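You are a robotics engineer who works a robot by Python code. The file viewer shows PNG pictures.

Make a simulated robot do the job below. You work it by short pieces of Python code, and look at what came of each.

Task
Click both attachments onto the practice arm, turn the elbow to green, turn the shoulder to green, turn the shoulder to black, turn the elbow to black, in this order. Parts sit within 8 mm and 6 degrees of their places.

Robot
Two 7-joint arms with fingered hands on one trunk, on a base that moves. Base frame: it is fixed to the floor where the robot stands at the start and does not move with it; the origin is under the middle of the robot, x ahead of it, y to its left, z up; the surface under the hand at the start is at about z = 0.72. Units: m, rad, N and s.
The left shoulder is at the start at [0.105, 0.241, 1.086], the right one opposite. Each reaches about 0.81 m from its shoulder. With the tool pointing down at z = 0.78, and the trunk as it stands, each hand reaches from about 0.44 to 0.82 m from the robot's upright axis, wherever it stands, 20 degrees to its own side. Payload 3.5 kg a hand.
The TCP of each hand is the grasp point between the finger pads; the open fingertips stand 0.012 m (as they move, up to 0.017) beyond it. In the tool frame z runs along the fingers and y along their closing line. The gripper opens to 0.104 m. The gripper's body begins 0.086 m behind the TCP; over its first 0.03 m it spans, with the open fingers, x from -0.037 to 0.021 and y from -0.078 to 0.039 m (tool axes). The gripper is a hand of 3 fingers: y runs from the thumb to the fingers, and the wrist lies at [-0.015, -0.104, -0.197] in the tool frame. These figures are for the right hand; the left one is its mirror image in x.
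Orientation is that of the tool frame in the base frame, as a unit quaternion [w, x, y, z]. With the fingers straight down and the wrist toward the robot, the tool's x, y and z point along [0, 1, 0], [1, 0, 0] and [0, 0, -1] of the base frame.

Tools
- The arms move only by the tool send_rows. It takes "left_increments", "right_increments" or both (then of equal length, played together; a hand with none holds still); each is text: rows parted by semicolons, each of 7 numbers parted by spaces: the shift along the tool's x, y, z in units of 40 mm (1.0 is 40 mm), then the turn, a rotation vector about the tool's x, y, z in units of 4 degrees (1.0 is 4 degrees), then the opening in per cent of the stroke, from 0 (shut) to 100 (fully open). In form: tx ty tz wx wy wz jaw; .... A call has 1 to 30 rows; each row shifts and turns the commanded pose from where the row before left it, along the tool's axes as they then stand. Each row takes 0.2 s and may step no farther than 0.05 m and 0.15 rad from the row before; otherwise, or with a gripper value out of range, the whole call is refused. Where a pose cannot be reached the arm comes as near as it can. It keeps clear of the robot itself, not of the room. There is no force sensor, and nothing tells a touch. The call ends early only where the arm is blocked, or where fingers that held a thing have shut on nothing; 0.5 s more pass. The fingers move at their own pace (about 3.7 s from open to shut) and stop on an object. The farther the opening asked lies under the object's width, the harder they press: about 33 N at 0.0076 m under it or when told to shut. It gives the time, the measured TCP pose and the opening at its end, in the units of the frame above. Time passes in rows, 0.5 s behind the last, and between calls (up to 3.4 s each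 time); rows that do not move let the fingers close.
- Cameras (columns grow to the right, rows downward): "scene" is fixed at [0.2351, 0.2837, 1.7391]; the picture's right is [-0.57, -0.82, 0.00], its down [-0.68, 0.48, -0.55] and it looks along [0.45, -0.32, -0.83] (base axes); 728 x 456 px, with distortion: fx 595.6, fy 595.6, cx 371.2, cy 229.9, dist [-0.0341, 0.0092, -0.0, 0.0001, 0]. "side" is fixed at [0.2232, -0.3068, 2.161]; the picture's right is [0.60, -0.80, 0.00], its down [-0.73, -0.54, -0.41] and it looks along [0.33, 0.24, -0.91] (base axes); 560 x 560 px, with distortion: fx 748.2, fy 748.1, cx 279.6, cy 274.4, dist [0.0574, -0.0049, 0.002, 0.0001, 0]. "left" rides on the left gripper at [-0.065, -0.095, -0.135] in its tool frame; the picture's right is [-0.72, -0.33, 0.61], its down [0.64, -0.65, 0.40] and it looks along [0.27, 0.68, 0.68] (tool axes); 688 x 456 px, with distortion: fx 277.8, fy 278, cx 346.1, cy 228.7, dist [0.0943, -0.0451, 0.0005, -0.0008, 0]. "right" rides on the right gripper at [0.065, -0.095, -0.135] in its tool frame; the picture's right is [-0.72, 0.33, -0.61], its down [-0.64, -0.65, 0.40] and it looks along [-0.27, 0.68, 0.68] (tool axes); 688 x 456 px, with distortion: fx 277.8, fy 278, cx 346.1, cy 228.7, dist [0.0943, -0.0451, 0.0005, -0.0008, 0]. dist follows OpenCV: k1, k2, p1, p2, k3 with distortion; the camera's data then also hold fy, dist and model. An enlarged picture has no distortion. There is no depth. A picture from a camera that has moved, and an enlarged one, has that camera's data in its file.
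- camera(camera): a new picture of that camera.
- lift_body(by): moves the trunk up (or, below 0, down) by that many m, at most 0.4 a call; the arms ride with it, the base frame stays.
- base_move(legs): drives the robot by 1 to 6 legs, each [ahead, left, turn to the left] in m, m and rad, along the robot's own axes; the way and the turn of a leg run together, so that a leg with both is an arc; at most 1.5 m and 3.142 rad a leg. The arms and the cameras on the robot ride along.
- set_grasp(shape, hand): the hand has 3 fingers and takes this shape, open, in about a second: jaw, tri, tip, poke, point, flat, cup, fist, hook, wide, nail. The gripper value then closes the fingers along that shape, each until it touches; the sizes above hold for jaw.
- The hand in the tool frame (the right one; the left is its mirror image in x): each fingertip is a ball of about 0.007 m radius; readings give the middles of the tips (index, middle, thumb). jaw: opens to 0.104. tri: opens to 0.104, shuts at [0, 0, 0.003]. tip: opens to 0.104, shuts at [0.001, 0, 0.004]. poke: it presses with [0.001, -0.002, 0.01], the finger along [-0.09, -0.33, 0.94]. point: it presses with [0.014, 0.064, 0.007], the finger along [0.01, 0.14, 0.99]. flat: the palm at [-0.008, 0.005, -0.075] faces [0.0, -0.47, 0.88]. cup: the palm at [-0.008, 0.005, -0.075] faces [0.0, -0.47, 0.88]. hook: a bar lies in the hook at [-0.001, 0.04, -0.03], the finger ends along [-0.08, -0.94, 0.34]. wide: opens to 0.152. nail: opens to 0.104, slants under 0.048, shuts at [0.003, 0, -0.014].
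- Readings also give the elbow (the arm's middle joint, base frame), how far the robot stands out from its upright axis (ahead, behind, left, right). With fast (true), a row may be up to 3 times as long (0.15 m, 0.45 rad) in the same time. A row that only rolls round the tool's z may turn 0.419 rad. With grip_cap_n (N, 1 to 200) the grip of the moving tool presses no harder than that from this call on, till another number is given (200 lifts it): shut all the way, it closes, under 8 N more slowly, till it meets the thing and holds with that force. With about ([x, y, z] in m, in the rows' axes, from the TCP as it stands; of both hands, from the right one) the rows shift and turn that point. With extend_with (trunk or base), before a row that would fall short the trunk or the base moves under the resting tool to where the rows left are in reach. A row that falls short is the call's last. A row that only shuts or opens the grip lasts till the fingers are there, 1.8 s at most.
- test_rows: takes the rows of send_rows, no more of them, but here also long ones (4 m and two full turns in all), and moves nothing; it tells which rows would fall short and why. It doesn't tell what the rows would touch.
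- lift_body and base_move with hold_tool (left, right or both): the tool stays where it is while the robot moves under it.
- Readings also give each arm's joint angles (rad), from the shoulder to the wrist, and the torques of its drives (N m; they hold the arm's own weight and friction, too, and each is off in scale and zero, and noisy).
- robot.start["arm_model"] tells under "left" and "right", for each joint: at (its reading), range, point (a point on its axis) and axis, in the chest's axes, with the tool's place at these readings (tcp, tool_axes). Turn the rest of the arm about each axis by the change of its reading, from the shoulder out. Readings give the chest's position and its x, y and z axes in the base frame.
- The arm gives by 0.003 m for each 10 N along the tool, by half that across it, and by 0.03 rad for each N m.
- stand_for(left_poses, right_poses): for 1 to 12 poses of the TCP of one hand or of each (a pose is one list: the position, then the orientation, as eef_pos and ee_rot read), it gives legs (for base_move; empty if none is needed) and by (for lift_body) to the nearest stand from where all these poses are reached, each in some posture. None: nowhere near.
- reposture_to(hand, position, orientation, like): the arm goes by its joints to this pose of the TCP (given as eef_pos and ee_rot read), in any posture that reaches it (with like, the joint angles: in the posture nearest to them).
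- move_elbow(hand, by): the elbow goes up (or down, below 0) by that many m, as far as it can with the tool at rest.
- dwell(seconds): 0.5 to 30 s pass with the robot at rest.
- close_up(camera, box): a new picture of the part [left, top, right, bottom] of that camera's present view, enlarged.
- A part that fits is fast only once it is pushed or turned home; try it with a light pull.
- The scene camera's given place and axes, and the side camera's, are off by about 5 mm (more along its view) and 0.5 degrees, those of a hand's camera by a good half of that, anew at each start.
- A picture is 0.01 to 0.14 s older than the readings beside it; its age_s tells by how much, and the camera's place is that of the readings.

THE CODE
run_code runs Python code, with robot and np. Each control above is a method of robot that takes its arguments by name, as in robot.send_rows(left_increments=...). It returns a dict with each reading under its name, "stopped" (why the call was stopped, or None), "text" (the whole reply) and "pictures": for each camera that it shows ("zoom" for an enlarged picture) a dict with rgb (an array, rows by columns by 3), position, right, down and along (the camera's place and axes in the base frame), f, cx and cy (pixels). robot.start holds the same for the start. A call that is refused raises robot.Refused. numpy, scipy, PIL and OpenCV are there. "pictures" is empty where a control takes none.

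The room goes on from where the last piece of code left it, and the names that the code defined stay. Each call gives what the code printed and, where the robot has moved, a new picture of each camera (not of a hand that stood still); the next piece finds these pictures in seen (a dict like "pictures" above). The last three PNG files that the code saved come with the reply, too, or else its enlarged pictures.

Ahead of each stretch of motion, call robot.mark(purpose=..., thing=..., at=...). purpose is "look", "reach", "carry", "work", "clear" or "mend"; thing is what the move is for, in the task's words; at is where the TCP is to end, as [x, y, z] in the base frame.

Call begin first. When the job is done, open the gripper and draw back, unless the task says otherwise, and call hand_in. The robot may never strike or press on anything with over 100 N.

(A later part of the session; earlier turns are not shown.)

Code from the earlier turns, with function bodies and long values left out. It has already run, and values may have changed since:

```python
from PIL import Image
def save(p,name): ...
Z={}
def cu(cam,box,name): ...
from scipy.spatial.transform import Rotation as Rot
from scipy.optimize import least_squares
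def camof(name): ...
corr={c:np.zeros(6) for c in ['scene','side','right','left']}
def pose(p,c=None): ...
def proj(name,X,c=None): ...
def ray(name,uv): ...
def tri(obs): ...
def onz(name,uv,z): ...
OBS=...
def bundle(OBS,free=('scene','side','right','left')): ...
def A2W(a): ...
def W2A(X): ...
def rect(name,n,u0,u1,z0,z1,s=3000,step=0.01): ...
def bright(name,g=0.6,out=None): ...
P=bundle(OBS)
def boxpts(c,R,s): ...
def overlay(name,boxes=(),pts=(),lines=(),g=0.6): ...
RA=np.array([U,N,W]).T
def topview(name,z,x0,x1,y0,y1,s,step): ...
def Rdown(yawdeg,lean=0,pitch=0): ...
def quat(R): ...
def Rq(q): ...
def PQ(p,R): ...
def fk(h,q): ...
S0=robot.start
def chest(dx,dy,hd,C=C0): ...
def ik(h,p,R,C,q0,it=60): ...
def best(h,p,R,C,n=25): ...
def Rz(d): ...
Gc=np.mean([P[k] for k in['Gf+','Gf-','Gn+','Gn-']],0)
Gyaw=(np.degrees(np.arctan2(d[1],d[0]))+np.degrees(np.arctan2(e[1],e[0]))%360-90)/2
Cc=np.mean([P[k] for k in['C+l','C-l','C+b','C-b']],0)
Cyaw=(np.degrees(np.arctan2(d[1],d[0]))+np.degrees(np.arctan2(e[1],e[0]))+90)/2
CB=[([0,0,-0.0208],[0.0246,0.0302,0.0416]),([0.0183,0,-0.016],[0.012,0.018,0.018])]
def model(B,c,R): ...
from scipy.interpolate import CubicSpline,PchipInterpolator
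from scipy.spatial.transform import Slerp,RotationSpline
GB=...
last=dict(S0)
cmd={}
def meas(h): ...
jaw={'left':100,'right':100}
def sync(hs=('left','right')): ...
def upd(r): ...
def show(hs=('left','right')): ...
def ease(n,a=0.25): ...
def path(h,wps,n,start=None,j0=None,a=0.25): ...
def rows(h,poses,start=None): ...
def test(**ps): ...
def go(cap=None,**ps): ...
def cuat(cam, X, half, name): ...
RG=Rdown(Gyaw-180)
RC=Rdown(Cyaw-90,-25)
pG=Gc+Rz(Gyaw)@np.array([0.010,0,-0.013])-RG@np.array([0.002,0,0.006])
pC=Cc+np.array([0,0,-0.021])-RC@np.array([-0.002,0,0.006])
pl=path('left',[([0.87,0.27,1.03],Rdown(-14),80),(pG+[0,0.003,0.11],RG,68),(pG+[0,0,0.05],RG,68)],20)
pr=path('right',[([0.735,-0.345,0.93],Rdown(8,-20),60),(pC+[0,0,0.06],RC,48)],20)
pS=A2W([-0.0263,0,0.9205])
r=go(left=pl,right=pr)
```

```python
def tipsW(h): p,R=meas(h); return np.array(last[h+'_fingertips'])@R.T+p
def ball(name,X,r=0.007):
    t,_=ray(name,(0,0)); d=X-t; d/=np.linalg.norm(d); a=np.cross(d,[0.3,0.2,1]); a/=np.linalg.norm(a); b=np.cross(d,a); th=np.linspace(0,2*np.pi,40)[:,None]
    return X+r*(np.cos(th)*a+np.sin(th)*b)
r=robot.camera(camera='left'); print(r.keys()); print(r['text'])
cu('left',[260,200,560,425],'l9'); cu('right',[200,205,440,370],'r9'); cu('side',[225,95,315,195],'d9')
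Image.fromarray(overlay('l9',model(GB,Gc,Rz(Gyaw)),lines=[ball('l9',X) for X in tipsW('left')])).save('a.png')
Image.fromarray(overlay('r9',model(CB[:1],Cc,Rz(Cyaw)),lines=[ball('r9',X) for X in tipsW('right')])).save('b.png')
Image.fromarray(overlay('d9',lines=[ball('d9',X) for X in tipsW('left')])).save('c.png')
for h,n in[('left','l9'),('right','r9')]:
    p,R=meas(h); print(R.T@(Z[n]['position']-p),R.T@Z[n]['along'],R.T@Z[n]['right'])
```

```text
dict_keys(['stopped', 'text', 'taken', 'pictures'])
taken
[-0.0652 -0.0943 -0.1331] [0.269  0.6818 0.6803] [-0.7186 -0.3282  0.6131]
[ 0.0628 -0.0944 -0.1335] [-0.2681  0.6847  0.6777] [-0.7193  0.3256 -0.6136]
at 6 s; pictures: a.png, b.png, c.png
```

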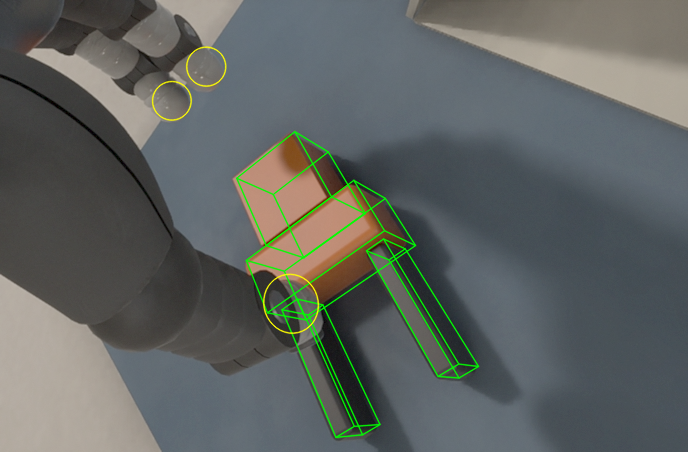

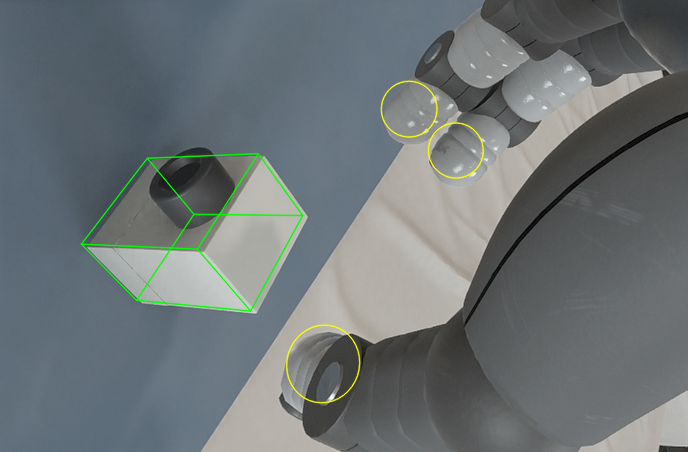

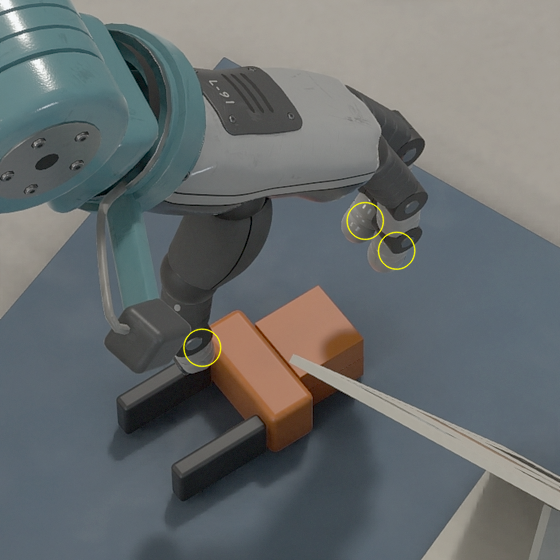

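```python
pG2=pG+[0,0.0015,-0.001]; pC2=pC+[0.001,-0.001,-0.002]
pl=path('left',[(pG2,RG,68)],7)+[(pG2,RG,36)]
pr=path('right',[(pC2,RC,48)],7)+[(pC2,RC,17)]
r=go(left=pl,right=pr)
```

```text
t 9.5 stopped None chest [0.2875, -0.0093, 1.0905]
left [0.9416 0.2443 0.756 ] err mm [-1.1 -1.3  0.9] deg [0.03 0.16 0.17] w 0.0403 
  q [1.491, 0.702, -1.435, 1.009, 1.314, -0.742, 0.145] tq [14.96, 1.62, 5.25, -0.31, 0.07, 0.37, -0.1] elbow [0.5885, 0.374, 1.0125] 
  tips [[-0.0075, 0.0303, 0.0046], [0.0114, 0.0308, 0.0041], [0.0007, -0.0303, 0.0022]]
right [ 0.7447 -0.3772  0.7579] err mm [-2.   0.9 -0.1] deg [-0.37  0.07 -0.15] w 0.0241 
  q [1.456, 1.011, -1.606, 1.906, 0.489, -1.1, 0.775] tq [7.15, 2.65, 9.32, 0.37, -0.72, -0.12, 0.02] elbow [0.4301, -0.5093, 1.0199] 
  tips [[0.0022, 0.0202, 0.0031], [-0.0117, 0.0185, 0.0028], [0.0, -0.0191, 0.0033]]
at 9 s; pictures: scene, right, left, side
```

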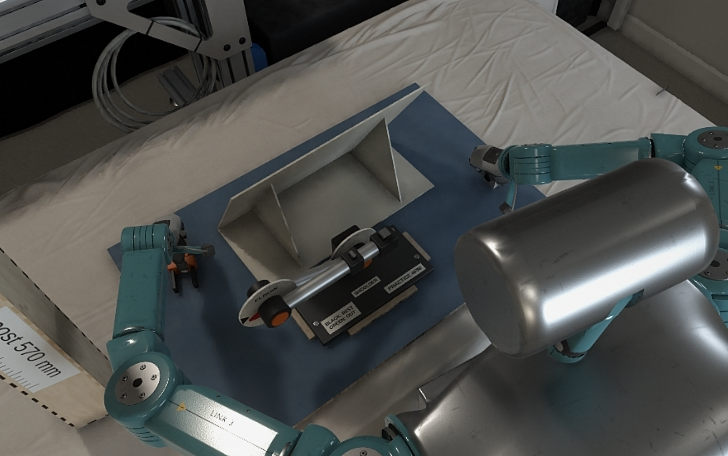

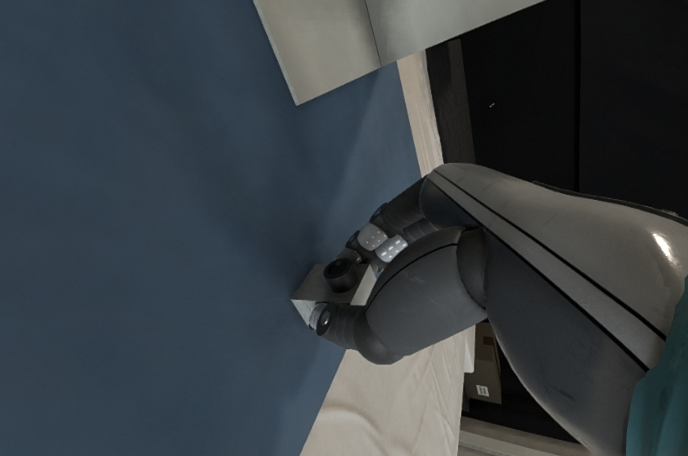

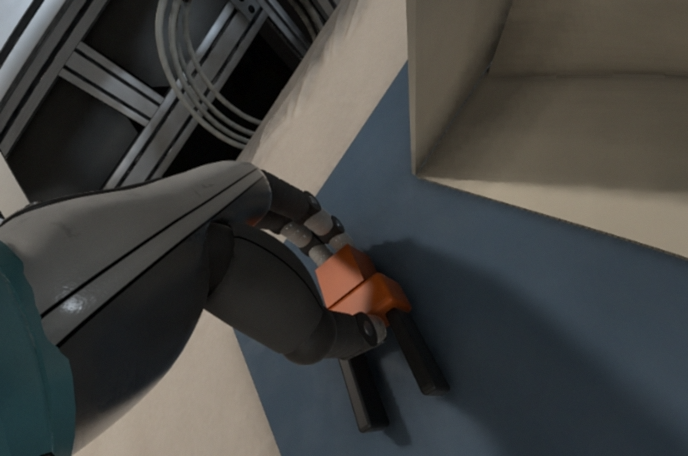

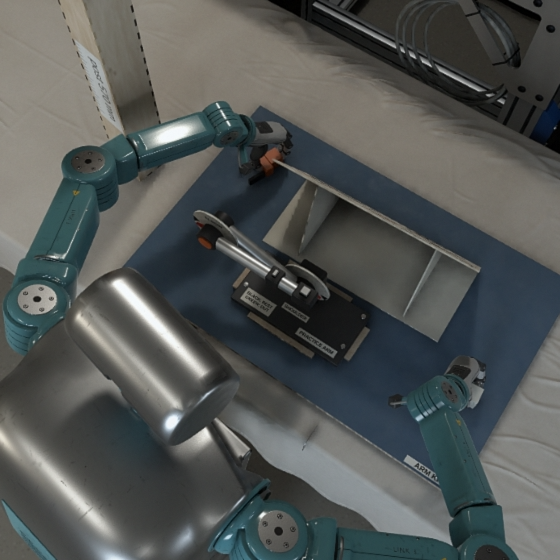

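```python
cu('left',[230,215,560,445],'l10'); cu('right',[255,220,435,345],'r10'); cu('side',[235,115,305,195],'d10'); cu('scene',[155,235,215,297],'s10')
Image.fromarray(np.hstack([overlay('l10',model(GB,Gc,Rz(Gyaw)),lines=[ball('l10',X) for X in tipsW('left')]),overlay('l10')])).save('a.png')
Image.fromarray(np.hstack([overlay('r10',model(CB[:1],Cc,Rz(Cyaw)),lines=[ball('r10',X) for X in tipsW('right')]),overlay('r10')])).save('b.png')
Image.fromarray(np.hstack([overlay('d10',model(GB,Gc,Rz(Gyaw)))[60:512],overlay('s10',model(GB,Gc,Rz(Gyaw)))[:452]])).save('c.png')
for h,n in[('left','l10'),('right','r10')]:
    p,R=meas(h); print(R.T@(Z[n]['position']-p),R.T@Z[n]['along'],R.T@Z[n]['right'])
```

```text
[-0.0661 -0.0949 -0.1351] [0.2675 0.6834 0.6794] [-0.7197 -0.327   0.6123]
[ 0.0642 -0.0958 -0.1338] [-0.2675  0.6838  0.6788] [-0.7202  0.3261 -0.6124]
at 9 s; pictures: a.png, b.png, c.png
```

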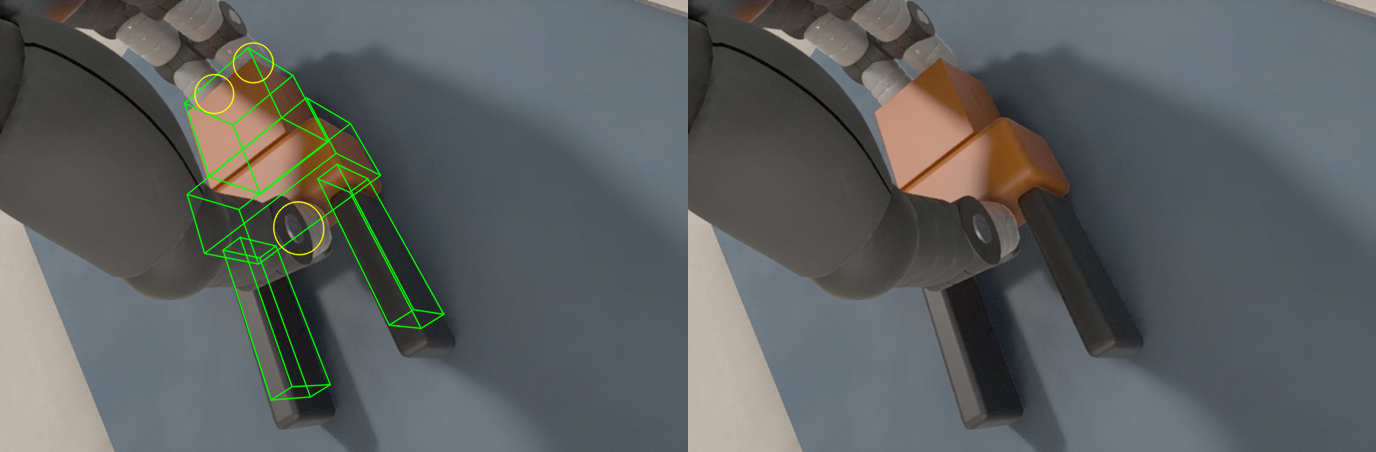

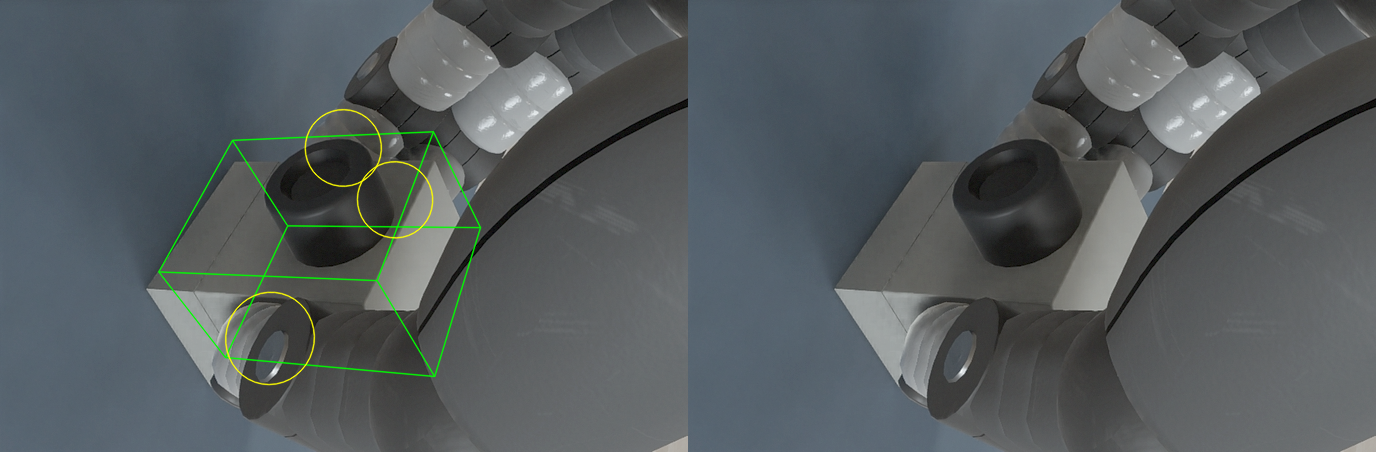

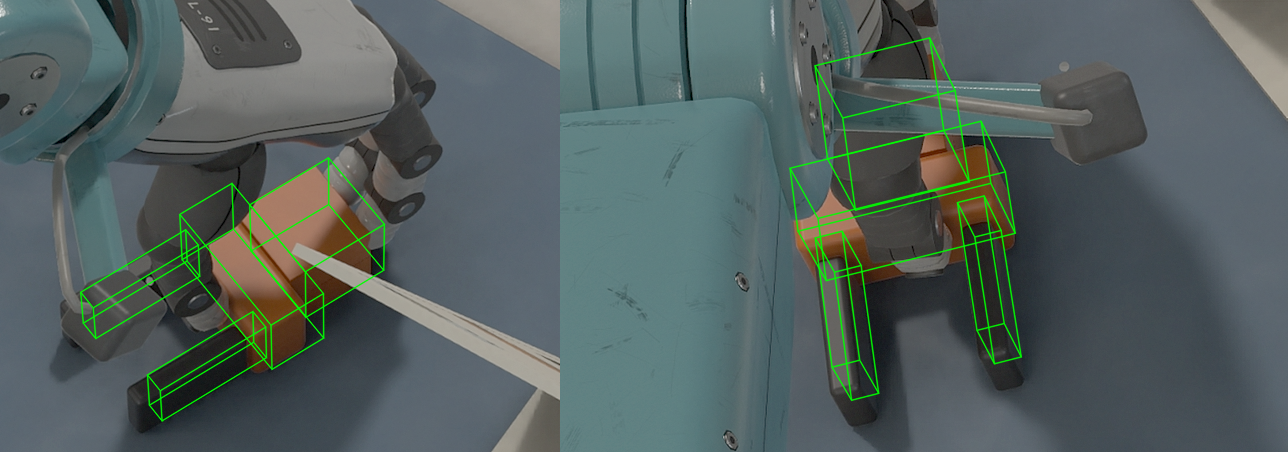

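```python
RCp=Rdown(182.1,-25)
offC=Rz(182.1-(Cyaw-90))@(pC2-(Cc-[0,0,0.0416])+0.003*RC[:,1])   # TCP from the middle of the part's underside
print(offC)
pr=path('right',[(pC2+[0,0.002,0.05],RC,0),([0.73,-0.33,0.90],Rdown(40,-25),0),([0.68,-0.17,1.0],Rdown(112,-25),0),(pS+offC+[0,-0.01,0.055],Rdown(178,-25),0),(pS+offC+[0,0,0.024],RCp,0)],30,j0=0,a=0.1)
pl=path('left',[(pG2+[0,0.002,0.05],RG,0),([0.92,0.26,0.89],RG,0),([0.82,0.27,1.0],Rdown(-20),0),([0.70,0.25,1.03],Rdown(-20),0)],30,j0=0)
def chk(h,ps):
    a=np.array([[float(v) for v in s.split()] for s in rows(h,ps).split(';')]); print(h,'max step',np.linalg.norm(a[:,:3],axis=1).max()*0.04,np.radians(4*np.linalg.norm(a[:,3:6],axis=1).max()))
chk('right',pr); chk('left',pl)
t=test(left=pl,right=pr)
if t['text'].startswith('every'):
    robot.mark(purpose='carry',thing='camera attachment',at=[float(v) for v in pS+offC])
    r=go(left=pl,right=pr)
```

```text
[-0.0037 -0.0033  0.0232]
right max step 0.027830811003634083 0.11790789236056773
left max step 0.019212427732069676 0.0038536869884034796
every row is in reach
left fingertips at the last pose, as now bent (base frame): [[0.725, 0.233, 1.027], [0.732, 0.249, 1.027], [0.671, 0.26, 1.028]]
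right fingertips at the last pose, as now bent (base frame): [[0.638, 0.022, 0.965], [0.638, 0.035, 0.97], [0.677, 0.025, 0.965]]
t 11.7 stopped stopped in row 9 (right hand): the held thing left the tool; the commanded pose is now the measured one chest [0.2877, -0.0096, 1.0898]
left [0.9349 0.2548 0.8517] err mm [ 234.9    4.8 -178.3] deg [0.   0.   2.02] w 0.0393 
  q [1.663, 0.812, -1.429, 1.182, 1.346, -0.927, 0.197] tq [15.18, 0.46, 6.5, -0.28, 0.16, 0.43, -0.11] elbow [0.5811, 0.3999, 1.059] 
  tips [[-0.0075, 0.0303, 0.0046], [0.01, 0.0307, 0.004], [0.0007, -0.0303, 0.0022]]
right [ 0.7227 -0.3103  0.922 ] err mm [  63.6 -333.3  -45.7] deg [  -0.07   -0.53 -131.55] w 0.0091 
  q [1.796, 1.18, -1.473, 2.122, 1.222, -0.977, -0.089] tq [6.41, -0.11, 9.34, -0.51, -0.34, 0.08, 0.08] elbow [0.3953, -0.5354, 1.0878] 
  tips [[0.007, 0.0118, 0.0031], [-0.0108, 0.0105, 0.0038], [-0.0001, -0.0089, 0.002]]
time_s: 11.7
left_eef_pos: [0.9349, 0.2548, 0.8517]
left_ee_rot: [0.0, 0.809, 0.588, 0.0]
left_grip_width: 0.0393
left_shape: jaw
left_fingertips: [[-0.0075, 0.0303, 0.0046], [0.01, 0.0307, 0.004], [0.0007, -0.0303, 0.0022]]
left_joint angles: [1.663, 0.812, -1.429, 1.182, 1.346, -0.927, 0.197]
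left_joint torques: [15.18, 0.46, 6.5, -0.28, 0.16, 0.43, -0.11]
left_elbow: [0.5811, 0.3999, 1.059]
right_eef_pos: [0.7227, -0.3103, 0.922]
right_ee_rot: [0.206, 0.329, 0.919, -0.076]
right_grip_width: 0.0091
right_shape: jaw
right_fingertips: [[0.007, 0.0118, 0.0031], [-0.0108, 0.0105, 0.0038], [-0.0001, -0.0089, 0.002]]
right_joint angles: [1.796, 1.18, -1.473, 2.122, 1.222, -0.977, -0.089]
right_joint torques: [6.41, -0.11, 9.34, -0.51, -0.34, 0.08, 0.08]
right_elbow: [0.3953, -0.5354, 1.0878]
left joints allow a turn about the tool's z of: [0.698, -1.745]
right joints allow a turn about the tool's z of: [1.571, -3.316]
trunk travel left (down, up): [-0.184, 0.57]
robot x, y, heading: [0.2022, 0.0006, -0.108]
stands out: [0.769, 0.24, 0.504, 0.574]
chest position: [0.2877, -0.0096, 1.0898]
chest axes: [[0.9656, -0.1023, -0.2392], [0.1053, 0.9944, -0.0001], [0.2378, -0.0251, 0.971]]
stopped in row 9 (right hand): the held thing left the tool; the commanded pose is now the measured one
at 12 s; pictures: scene, right, left, side
```

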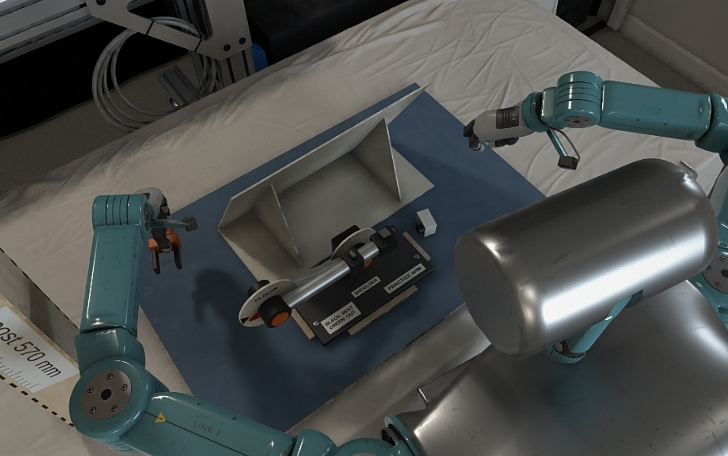

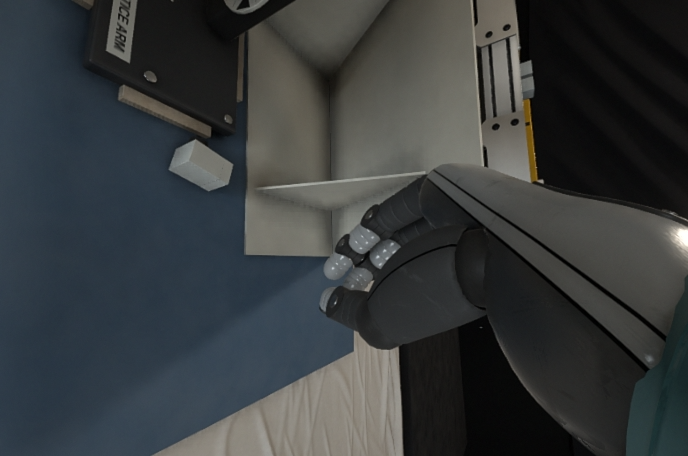

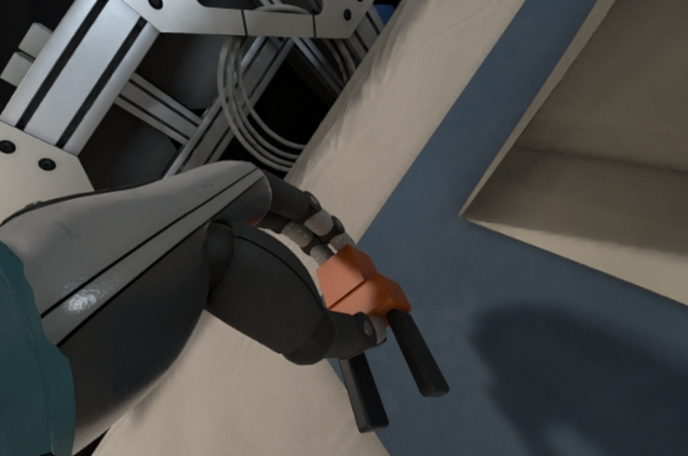

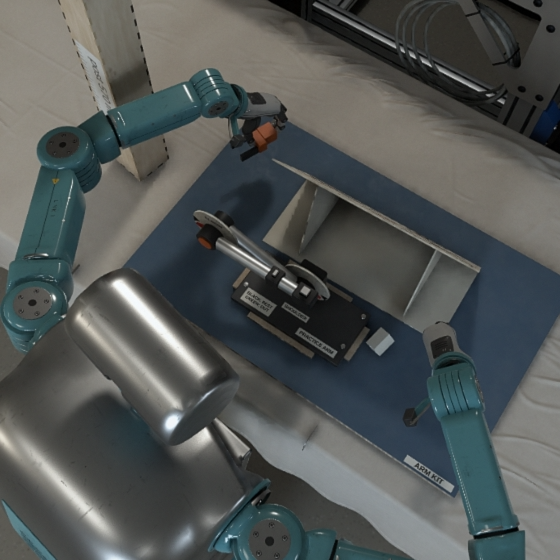

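```python
sync()
cu('scene',[400,195,455,250],'s11'); cu('side',[350,312,410,372],'d11'); cu('right',[150,125,255,200],'r11')
for n in ['s11','d11','r11']: bright(n,0.7)
```

```text
at 12 s; pictures: s11.png, d11.png, r11.png
```

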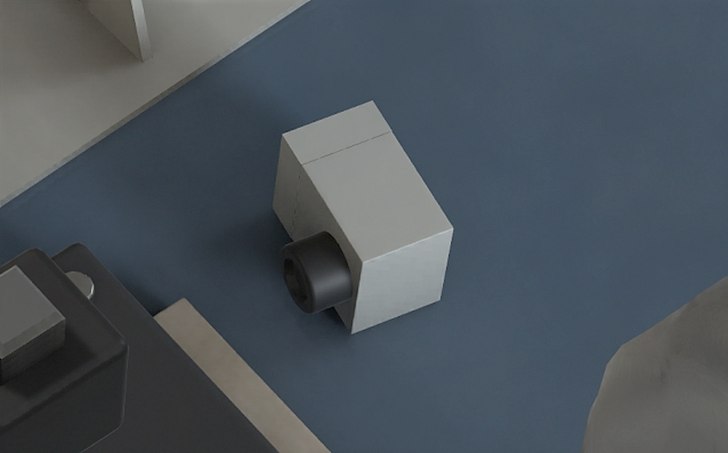

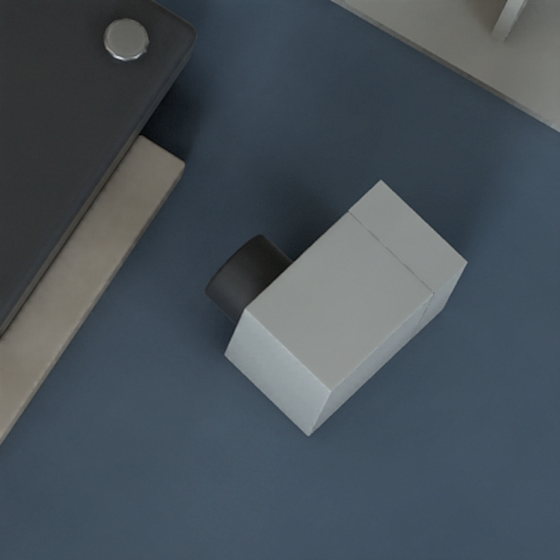

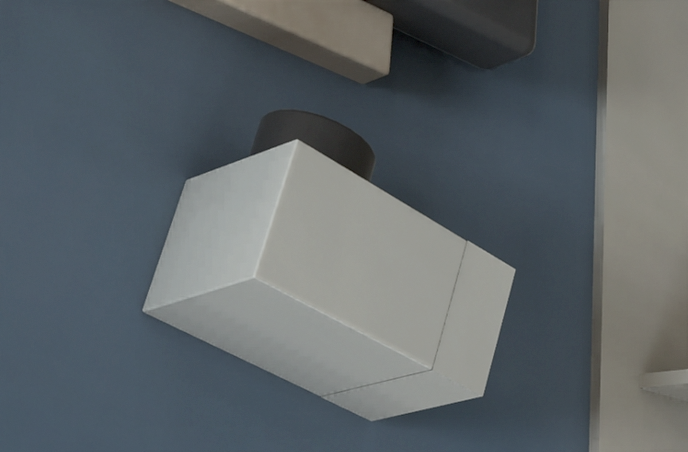

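```python
def fitpose(obs,c0,R0,verbose=True):
    def f(x):
        R=Rot.from_rotvec(x[3:]).as_matrix()@R0
        return np.concatenate([proj(n,x[:3]+R@np.array(m))-uv for n,m,uv in obs])
    s=least_squares(f,np.r_[c0,0,0,0],x_scale=[.001]*3+[.03]*3)
    if verbose: print('res',s.fun.round(1),'sd',np.sqrt(np.diag(np.linalg.inv(s.jac.T@s.jac)))*[1e3,1e3,1e3,57,57,57])
    return s.x[:3],Rot.from_rotvec(s.x[3:]).as_matrix()@R0
a,b,hC=0.0123,0.0151,0.0416
c,R=fitpose([('r10',[a,b,-hC],(147,288)),('r10',[a,-b,-hC],(237,162)),('r10',[a,-b,0],(434,161)),('r10',[a,b,0],(364,309)),('r10',[a,b,-hC+0.0094],(197,293))],Cc,Rz(Cyaw))
print(c-Cc,np.degrees(Rot.from_matrix(Rz(Cyaw).T@R).as_rotvec()))
def toolpose(name):
    p=Z[name]; Rc,t=pose(p); sg=1 if name[0]=='r' else -1
    p0=S0['pictures'][camof(name)]
    al=np.array([-0.2678*sg,0.6832,0.6793]); ri=np.array([-0.7195,0.3267*sg,-0.6128*sg]); M=np.array([ri,np.cross(al,ri),al]).T; U_,_,Vt=np.linalg.svd(M); M=U_@Vt
    Rt=Rc@M.T; return t-Rt@np.array([0.065*sg,-0.095,-0.135]),Rt
pt,Rt=toolpose('r10')
for tp in [[0.0022, 0.0202, 0.0031], [-0.0117, 0.0185, 0.0028], [0.0, -0.0191, 0.0033]]: print('tip in part frame',R.T@(pt+Rt@tp-c))
R1=np.array([Rz(80)[:,0],[0,0,-1],Rz(170)[:,0]]).T
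obs=[('s11',[a,-b,-hC],(282,134)),('s11',[-a,-b,-hC],(373,100)),('s11',[-a,-b,0],(453,228)),('s11',[a,-b,0],(361,262)),('s11',[a,b,0],(352,333)),('s11',[-a,b,0],(441,299)),
('d11',[a,-b,-hC],(380,180)),('d11',[-a,-b,-hC],(467,261)),('d11',[-a,-b,0],(331,391)),('d11',[a,-b,0],(245,308)),('d11',[a,b,0],(224,355)),('d11',[-a,b,0],(309,436)),
('r11',[a,-b,-hC],(516,268)),('r11',[-a,-b,-hC],(483,396)),('r11',[-a,-b,0],(254,276)),('r11',[a,-b,0],(297,139)),('r11',[a,b,0],(187,180)),('r11',[-a,b,0],(142,311)),('r11',[-a,b,-hC],(371,421))]
for o in (obs[:12],obs[12:],obs):
    C2,RC2=fitpose(o,[0.70,-0.19,0.75],R1); print(C2,'\n',RC2)
```

```text
res [ 3.4  0.7 -0.9 -0.6  0.7  0.6  0.2 -0.5 -3.4 -0.3] sd [0.52   0.4574 0.4483 0.3208 0.2833 0.3917]
[-0.0055 -0.0021  0.0005] [-2.6088  0.6691 -3.7   ]
tip in part frame [ 0.0067 -0.0228 -0.0246]
tip in part frame [-0.0059 -0.0222 -0.0184]
tip in part frame [ 0.0022  0.0162 -0.022 ]
res [ 0.5  0.8 -1.2  1.2 -0.4 -1.1  1.1 -0.4  0.1 -0.3 -0.1 -0.7  0.7  1.  -1.2  0.9 -1.  -0.5 -0.2  0.3  1.4 -0.8 -0.1 -0.9] sd [0.1187 0.0842 0.252  0.2972 0.2915 0.198 ]
[ 0.7116 -0.1928  0.7519] 
 [[ 0.1782 -0.0118 -0.9839]
 [ 0.9839  0.0146  0.178 ]
 [ 0.0123 -0.9998  0.0142]]
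res [-1.1  1.7 -0.1 -0.4  0.1  0.4  0.1 -0.9 -0.7 -0.7  0.4  0.2  1.2 -0.2] sd [0.3717 0.2744 0.6426 0.249  0.2127 0.1853]
[ 0.7095 -0.1976  0.752 ] 
 [[ 0.1641 -0.0108 -0.9864]
 [ 0.9864  0.001   0.1641]
 [-0.0008 -0.9999  0.0108]]
res [-1.1  7.  -3.1  6.6 -2.6  4.3 -0.7  5.9 -0.3  4.3 -1.   3.1  6.2  7.2  4.4  6.2  5.   4.9  5.8  6.6  9.4  6.2  8.   5.2 -1.8  0.3 -1.6 -5.4  4.6 -5.4  5.1
 -2.1  6.9 -2.3  7.5 -5.6  2.4 -5.1] sd [0.0789 0.0587 0.1456 0.1903 0.164  0.1328]
[ 0.7133 -0.1943  0.7464] 
 [[ 0.1769 -0.0088 -0.9842]
 [ 0.9842 -0.001   0.1769]
 [-0.0026 -1.      0.0085]]
at 12 s; pictures: none, as the robot has not moved
```

```python
cu('left',[230,215,560,445],'l11')
A_=np.asarray(Z['l10']['rgb']).astype(float).mean(2);B_=np.asarray(Z['l11']['rgb']).astype(float).mean(2)
Image.fromarray((255*(np.stack([A_,B_,B_],-1)/255)**0.6).astype(np.uint8)).save('a.png')
cu('left',[300,230,450,360],'l12'); bright('l12',0.6,'b')
cu('side',[225,95,305,175],'d12'); Image.fromarray(overlay('d12',lines=[ball('d12',X) for X in tipsW('left')])).save('c.png')
```

```text
at 12 s; pictures: b.png, d12.png, c.png
```

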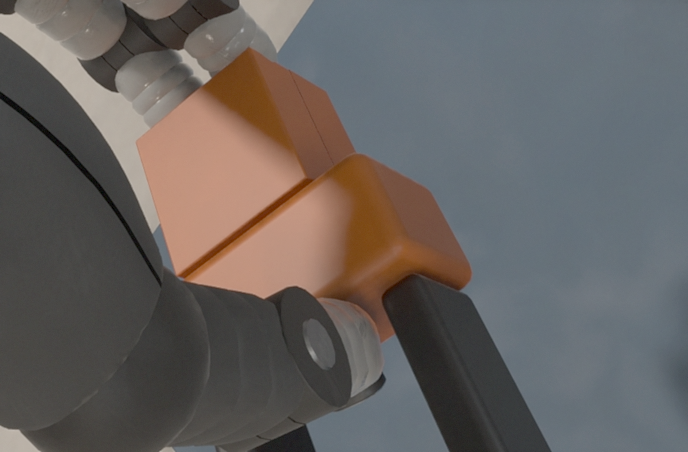

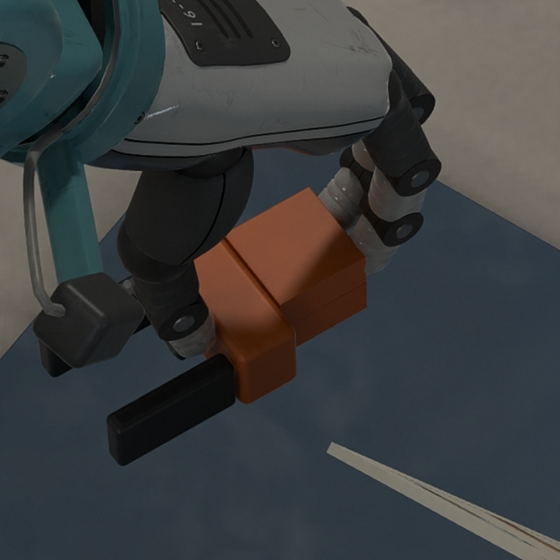

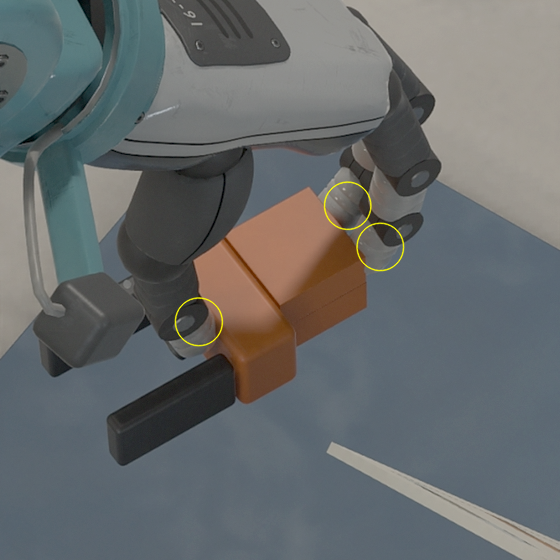

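View /workdir/runs/start0/a.png

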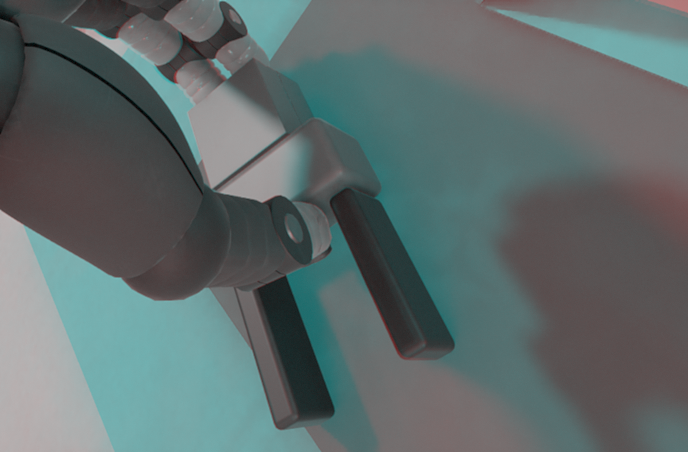

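```python
g=0.0152; hG=0.0265
# G frame: x to its fingers, y = -y world here
oL=[('l12',[-g,g,0],(249,46)),('l12',[-g,-g,0],(136,142)),('l12',[g,g,0],(308,178)),('l12',[g,-g,0],(178,275)),('l12',[-g,g,-hG],(326,90))]
oD=[('d12',[-g,g,0],(365,256)),('d12',[-g,-g,0],(309,188)),('d12',[g,g,0],(279,304)),('d12',[g,-g,0],(226,238)),('d12',[-g,g,-hG],(368,307))]
pt,Rt=toolpose('l12')
for o in(oL,oL+oD):
    c,R=fitpose(o,pt+[0.008,0,0.008],Rz(Gyaw)); print(Rt.T@(c-pt),np.degrees(Rot.from_matrix(Rz(Gyaw).T@R).as_rotvec()))
    for tp in last['left_fingertips']: print('  tip in part frame',R.T@(pt+Rt@tp-c))
C2=np.array([0.7108,-0.1945,0.750]); xc=Rz(80)[:,0]; zc=Rz(170)[:,0]
for lam in (35,45,55):
    Rp=Rdown(-100,lam); Rpl=Rdown(92.1,-(90-lam))
    print(lam,Rp[:,2],Rpl[:,2])
    pp=C2-0.016*zc+0.003*xc-0.005*Rp[:,2]
    print('wrist',pp+Rp@[-0.015,-0.104,-0.197],'cam',pp+Rp@[0.065,-0.095,-0.135])
    C=(np.array(last['chest position']),np.array(last['chest axes']).T)
    for nm,p_,R_ in[('pick',pp,Rp),('place',pS+[0,0,0.03],Rpl)]:
        o=best('right',p_,R_,C,20); print(' ',nm,len(o),(round(o[0][0],2),o[0][1].round(2),o[0][2].round(2)) if o else None)
```

```text
res [-0.6  0.5 -0.4 -1.5 -0.3 -0.4  0.9  0.7  0.3  0.7] sd [0.5345 0.1722 0.6094 0.3706 0.3828 0.2861]
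[ 0.0035  0.0064 -0.0067] [ 0.5075  1.484  -1.6066]
  tip in part frame [-0.0239  0.0101 -0.012 ]
  tip in part frame [-0.0237 -0.0074 -0.0113]
  tip in part frame [ 0.0369  0.0039 -0.0078]
res [ 0.3 -0.2  0.6 -1.1  1.1 -0.5  2.1  1.6  2.3  0.   0.  -1.4 -0.2 -2.7  0.9 -0.5 -2.  -4.4 -0.4 -1.3] sd [0.2815 0.1281 0.3557 0.3263 0.3184 0.2401]
[ 0.0029  0.0058 -0.0073] [ 0.8693  1.3343 -1.5222]
  tip in part frame [-0.0245  0.0095 -0.0127]
  tip in part frame [-0.0244 -0.008  -0.0119]
  tip in part frame [ 0.0362  0.0032 -0.0086]
35 [ 0.5649 -0.0996 -0.8192] [ 0.8186  0.03   -0.5736]
wrist [ 0.6189 -0.0697  0.9069] cam [ 0.7169 -0.0961  0.902 ]
  pick 16 (np.float64(0.27), array([ 1.89,  0.05, -2.29,  1.72,  1.17, -1.64, -2.66]), array([ 0.58, -0.28,  1.09]))
  place 14 (np.float64(0.2), array([ 0.77, -0.1 , -0.78,  2.32,  0.26, -1.62, -0.95]), array([ 0.45, -0.22,  0.84]))
45 [ 0.6964 -0.1228 -0.7071] [ 0.7066  0.0259 -0.7071]
wrist [ 0.594  -0.0653  0.8822] cam [ 0.6913 -0.0916  0.895 ]
  pick 16 (np.float64(0.23), array([ 1.85,  0.02, -2.33,  1.75,  1.05, -1.72, -2.46]), array([ 0.58, -0.27,  1.08]))
  place 14 (np.float64(0.28), array([ 1.19,  0.15, -0.97,  2.23,  0.63, -1.52, -0.44]), array([ 0.53, -0.3 ,  0.92]))
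55 [ 0.8067 -0.1422 -0.5736] [ 0.5732  0.021  -0.8192]
wrist [ 0.5737 -0.0617  0.8536] cam [ 0.6674 -0.0873  0.8835]
  pick 20 (np.float64(0.32), array([ 0.38, -0.07, -0.7 ,  1.74, -1.07, -1.68,  2.43]), array([ 0.35, -0.22,  0.79]))
  place 16 (np.float64(0.39), array([ 1.28,  0.15, -0.94,  2.13,  0.84, -1.53, -0.38]), array([ 0.55, -0.3 ,  0.95]))
at 12 s; pictures: none, as the robot has not moved
```

```python
cu('left',[240,160,420,370],'l13'); bright('l13',0.55,'a')
pt,Rt=toolpose('l12')
def ontoolx(name,uv,x,pt=pt,Rt=Rt):
    t,d=ray(name,uv); t=Rt.T@(t-pt); d=Rt.T@d; return t+d*(x-t[0])/d[0]
for nm,o in {'DIP':dict(d12=(403,232),l11=(241,21)),'thumbIP':dict(d12=(185,323),l12=(318,344))}.items():
    X,e=tri(o); print(nm,Rt.T@(X-pt),e)
for x in(-0.014,-0.017,-0.02): print('PIP',ontoolx('d12',(421,178),x))
cu('scene',[455,95,535,165],'s13'); bright('s13',0.55,'b')
cu('right',[300,165,470,360],'r13'); bright('r13',0.55,'c')
```

```text
DIP [-0.0158  0.0323 -0.0125] [0.4, 0.4]
thumbIP [-0.0092 -0.0419 -0.0219] [0.5, 0.5]
PIP [-0.014   0.0399 -0.0319]
PIP [-0.017   0.0376 -0.037 ]
PIP [-0.02    0.0354 -0.0422]
at 12 s; pictures: b.png, r13.png, c.png
```

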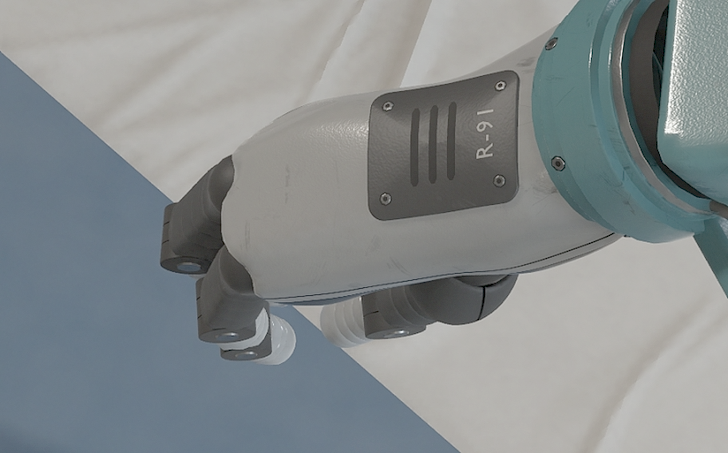

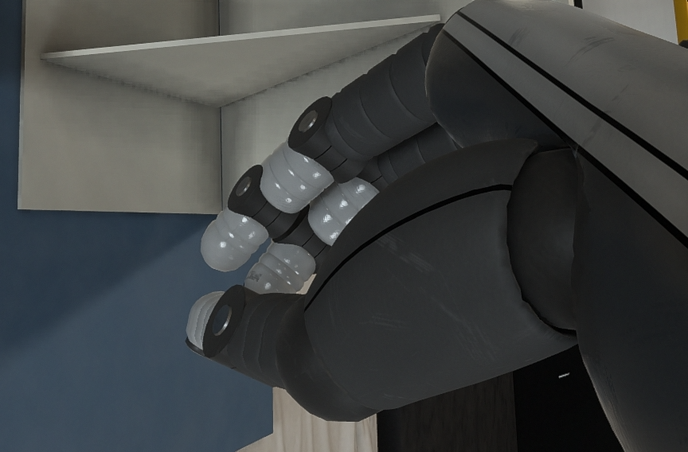

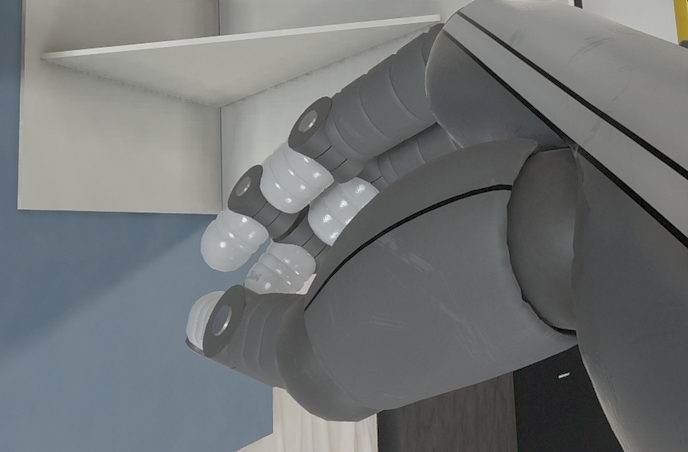

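```python
def add(k,**o): OBS.setdefault(k,{}).update(o)
add('Gf+',l7=(294,208),l9=(233,180)); add('Gf-',l7=(372,168),l9=(293,133)); add('Gn-',l7=(398,247),l9=(326,196)); add('Gn+',l7=(318,288),l9=(262,245))
add('C+l',r7=(328,159),r9=(263,155)); add('C+b',r7=(419,181),r9=(308,216)); add('C-b',r7=(392,318),r9=(255,313)); add('C-l',r7=(297,298),r9=(203,251))
add('c-l',r7=(222,312),r9=(85,246)); add('c+l',r7=(254,177),r9=(150,160)); add('c-b',r7=(314,330),r9=(140,303))
add('B+-',l8=(451,55)); add('B--',l8=(529,91)); add('B-+',l8=(472,139)); add('B++',l8=(392,104)); OBS['B++'].pop('s4',None)
add('S+-',l8=(181,306)); add('S--',l8=(238,342)); add('S-+',l8=(216,360)); add('S++',l8=(160,324))
add('scr2',l8=(654,126))
for i,(n,m,uv) in enumerate(obs): add('F%s'%(np.sign(m).astype(int).tolist(),),**{n:uv})
def station(n): return (camof(n),tuple(np.round(Z[n]['position'],4)))
stc={}
TIPOBS=[('r9',[0.0057,0.0337,0.0043],(411,116)),('r9',[-0.0106,0.0328,0.0035],(458,158)),('l9',[-0.0067,0.0436,0.0044],(204,69)),('l9',[0.011,0.0414,0.0035],(169,104))]
def bundle2(OBS):
    keys=list(OBS); X0=np.array([P[k] if k in P else tri(OBS[k])[0] for k in keys]); cams=['scene','side','right','left']
    sts=sorted({station(n) for o in OBS.values() for n in o if n[0] in 'rl'})
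    sig={'scene':[.004,.004,.007,.007,.007,.007],'side':[.004,.004,.007,.007,.007,.007],'right':[.002,.002,.004,.004,.004,.004],'left':[.002,.002,.004,.004,.004,.004]}
    ss=np.array([.0008]*3+[.002]*3); n0=24+6*len(sts)
    byp={}
    for i,k in enumerate(keys):
        for n,uv in OBS[k].items(): byp.setdefault(n,[]).append((i,uv))
    byp={n:(np.array([i for i,_ in v]),np.array([u for _,u in v],float),sts.index(station(n)) if n[0] in 'rl' else None) for n,v in byp.items()}
    tps=[(n,toolpose(n)[0]+toolpose(n)[1]@np.array(m),uv) for n,m,uv in TIPOBS]
    def f(x):
        cs=dict(zip(cams,x[:24].reshape(4,6))); sc=x[24:n0].reshape(-1,6); X=x[n0:].reshape(-1,3)
        r=[cs[c]/sig[c] for c in cams]+[(sc/ss).ravel()]
        for n,(ii,uv,si) in byp.items(): r.append(((proj(n,X[ii],cs[camof(n)]+(0 if si is None else sc[si]))-uv)/1.2).ravel())
        for n,Xw,uv in tps: r.append((proj(n,Xw,cs[camof(n)])-uv)/(Z[n]['f']*0.0013/0.19))
        return np.concatenate(r)
    s=least_squares(f,np.concatenate([np.concatenate([corr[c] for c in cams]),np.zeros(6*len(sts)),X0.ravel()]),loss='soft_l1',f_scale=2,x_scale=0.003)
    for i,c in enumerate(cams): corr[c]=s.x[6*i:6*i+6]
    for i,c in enumerate(sts): stc[c]=s.x[24+6*i:30+6*i]; print(c[0],np.array(c[1]),stc[c])
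    cov=np.linalg.inv(s.jac.T@s.jac); print('sd first pt',np.sqrt(np.diag(cov))[n0:n0+3],'rms',np.sqrt(np.mean(s.fun**2)))
    return dict(zip(keys,s.x[n0:].reshape(-1,3)))
Pold=P; P=bundle2(OBS); print(corr)
for k in ['B++','B+-','B--','B-+','S++','S+-','S--','S-+','Bb--','C+l','c-l','Gf+','scr1','scr2']: print(k,P[k],P[k]-Pold[k])
for o in (obs[:12],obs[12:]):
    c,R=fitpose(o,[0.70,-0.19,0.75],R1,False); print(c,R[:,0])
```

```text
left [0.3479 0.1656 1.3227] [-0.     -0.      0.0001 -0.001  -0.0003 -0.0003]
left [0.5663 0.128  1.3218] [-0.0001  0.0003 -0.0003  0.0003  0.0001  0.0002]
left [0.8327 0.2094 0.9401] [ 0.0002 -0.0005  0.      0.0008  0.0002 -0.0002]
right [ 0.4225 -0.119   1.2933] [ 0.0004  0.0001 -0.0003 -0.0006  0.0005 -0.0036]
right [ 0.5715 -0.3099  1.0152] [ 0.0007 -0.0001  0.0002 -0.0002  0.0011  0.0016]
right [ 0.61   -0.1655  1.2941] [-0.0006 -0.0002  0.0002  0.0007 -0.0014  0.0009]
right [ 0.6295 -0.2832  0.9142] [-0.0007  0.0002  0.0001 -0.0003 -0.0005 -0.0001]
sd first pt [0.0014 0.0008 0.0016] rms 0.5575370793575581
{'scene': array([-0.0025, -0.0012,  0.0005,  0.0041, -0.0014, -0.0006]), 'side': array([ 0.0008,  0.0047, -0.003 ,  0.0008,  0.0036,  0.0002]), 'right': array([-0.0002, -0.0019,  0.0042, -0.0004, -0.0002, -0.0016]), 'left': array([ 0.0026, -0.0007, -0.0026, -0.    ,  0.0015, -0.0014])}
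B++ [ 0.6745 -0.0329  0.9289] [ 0.0017 -0.002  -0.0008]
B+- [ 0.6744 -0.0464  0.9297] [ 0.0024 -0.0017 -0.002 ]
B-- [ 0.6609 -0.0465  0.9302] [ 0.0023 -0.0017 -0.0022]
B-+ [ 0.6606 -0.0335  0.9302] [ 0.0023 -0.0017 -0.0022]
S++ [0.671  0.0275 0.9265] [ 0.0023 -0.0016 -0.0022]
S+- [0.6709 0.0223 0.9271] [ 0.0025 -0.0016 -0.0024]
S-- [0.6595 0.0219 0.9271] [ 0.0022 -0.0015 -0.0024]
S-+ [0.6596 0.027  0.9266] [ 0.0022 -0.0015 -0.0024]
Bb-- [ 0.6595 -0.0484  0.919 ] [ 0.0024 -0.0017 -0.0022]
C+l [ 0.762  -0.3688  0.7748] [ 0.0031 -0.0025 -0.0018]
c-l [ 0.7319 -0.3748  0.733 ] [ 0.003  -0.0026 -0.0019]
Gf+ [0.9756 0.252  0.7592] [ 0.0034 -0.0006 -0.0039]
scr1 [0.6709 0.105  0.7529] [ 0.0024 -0.0016 -0.0033]
scr2 [ 0.6797 -0.1299  0.753 ] [ 0.0029 -0.0024 -0.0032]
[ 0.7144 -0.1951  0.7496] [0.1768 0.9842 0.0107]
[ 0.7122 -0.1967  0.751 ] [0.1642 0.9864 0.0009]
at 12 s; pictures: none, as the robot has not moved
```

```python
O=np.array([0.666,-0.0016,0]); ZB=0.9184
pS=A2W([-0.0263,0,ZB]); pB=A2W([0.0382,0,ZB])
Cmid=np.array([0.734,-0.1996,0.749])
R1g=Rdown(-10); p1=Cmid+[0,0,0.003]-R1g@np.array([-0.002,-0.003,0.003])
jaw['right']=9; jaw['left']=0
pr=path('right',[(p1+[0,-0.015,0.085],Rdown(-6,-2),60),(p1+[0,0,0.04],R1g,60),(p1,R1g,60)],22,j0=60)
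pl=path('left',[([0.915,0.262,0.90],RG,0),([0.82,0.27,1.0],Rdown(-20),0),([0.70,0.25,1.03],Rdown(-20),0)],22,j0=0)
chk('right',pr); chk('left',pl)
t=test(left=pl,right=pr)
if t['text'].startswith('every'):
    robot.mark(purpose='mend',thing='camera attachment',at=[float(v) for v in p1])
    r=go(left=pl,right=pr)
```

```text
right max step 0.022300252447001585 0.0792172532742154
left max step 0.019855009036512675 0.004338190388757106
every row is in reach
left fingertips at the last pose, as now bent (base frame): [[0.726, 0.233, 1.026], [0.733, 0.248, 1.026], [0.672, 0.26, 1.028]]
right fingertips at the last pose, as now bent (base frame): [[0.749, -0.193, 0.751], [0.745, -0.21, 0.751], [0.728, -0.196, 0.752]]
t 16.7 stopped None chest [0.288, -0.0097, 1.0894]
left [0.6989 0.2488 1.0317] err mm [-1.1 -1.2  1.7] deg [-0.29  0.22 -0.04] w 0.0393 
  q [2.026, 1.344, -1.258, 2.189, 1.545, -1.438, 0.628] tq [7.84, -1.4, 5.7, -2.05, -0.13, 0.38, -0.03] elbow [0.4524, 0.5037, 1.1126] 
  tips [[-0.0075, 0.0303, 0.0046], [0.01, 0.0307, 0.004], [-0.0011, -0.0303, 0.0034]]
right [ 0.7372 -0.1963  0.7538] err mm [-0.1  1.9 -1.2] deg [0.26 0.22 0.18] w 0.0629 
  q [1.436, 0.667, -1.56, 1.93, 0.574, -1.351, 1.454] tq [7.94, 1.53, 8.83, 0.83, -0.68, -0.08, -0.03] elbow [0.5007, -0.4397, 0.9882] 
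  tips [[0.0064, 0.0376, 0.0043], [-0.0108, 0.0378, 0.0039], [-0.0003, -0.0387, 0.0026]]
at 17 s; pictures: scene, right, left, side
```

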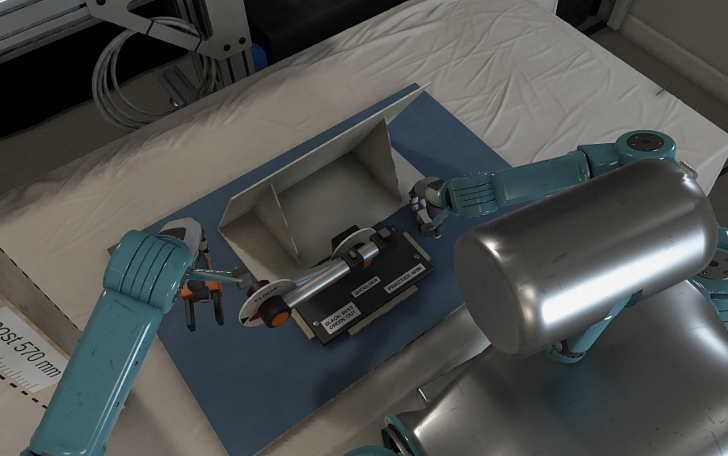

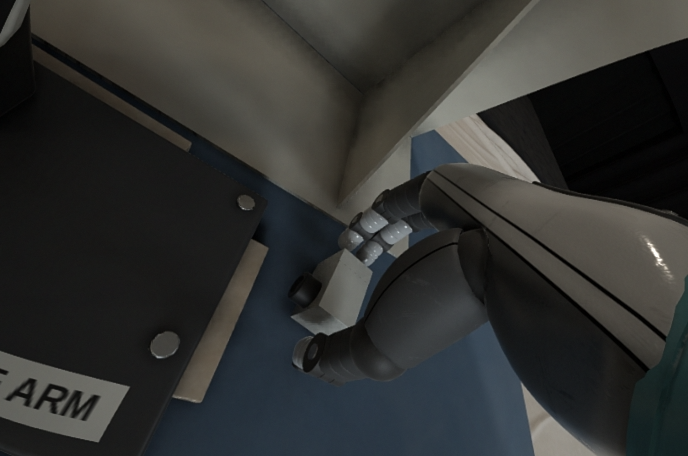

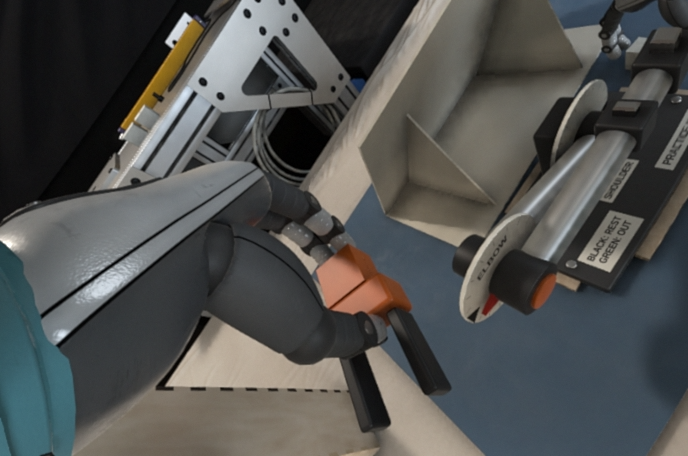

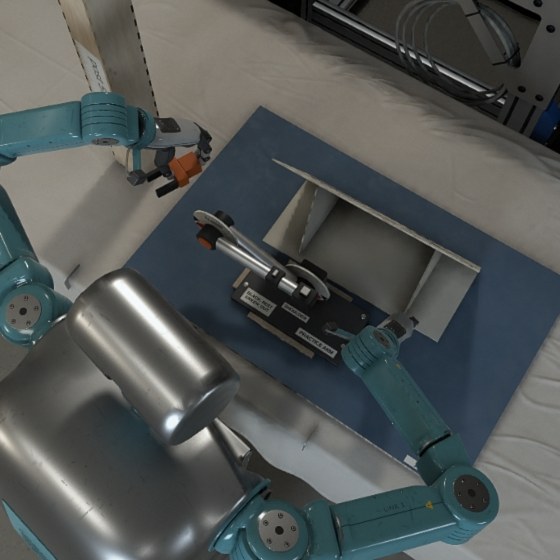

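```python
cu('right',[255,215,455,380],'r14')
C2=np.array([0.7135,-0.196,0.749]); RC2=R1
Image.fromarray(np.hstack([overlay('r14',model(CB[:1],C2,RC2)),overlay('r14')])).save('a.png'); print(Z['r14']['rgb'].shape)
pt,Rt=toolpose('r14'); print(pt,pt-cmd['right'][0],Rt.T@(Cmid-pt))
```

```text
(452, 688, 3)
[ 0.7363 -0.1973  0.7551] [-0.001   0.0008  0.0001] [-0.0027 -0.0018  0.0061]
at 17 s; pictures: r14.png, a.png
```

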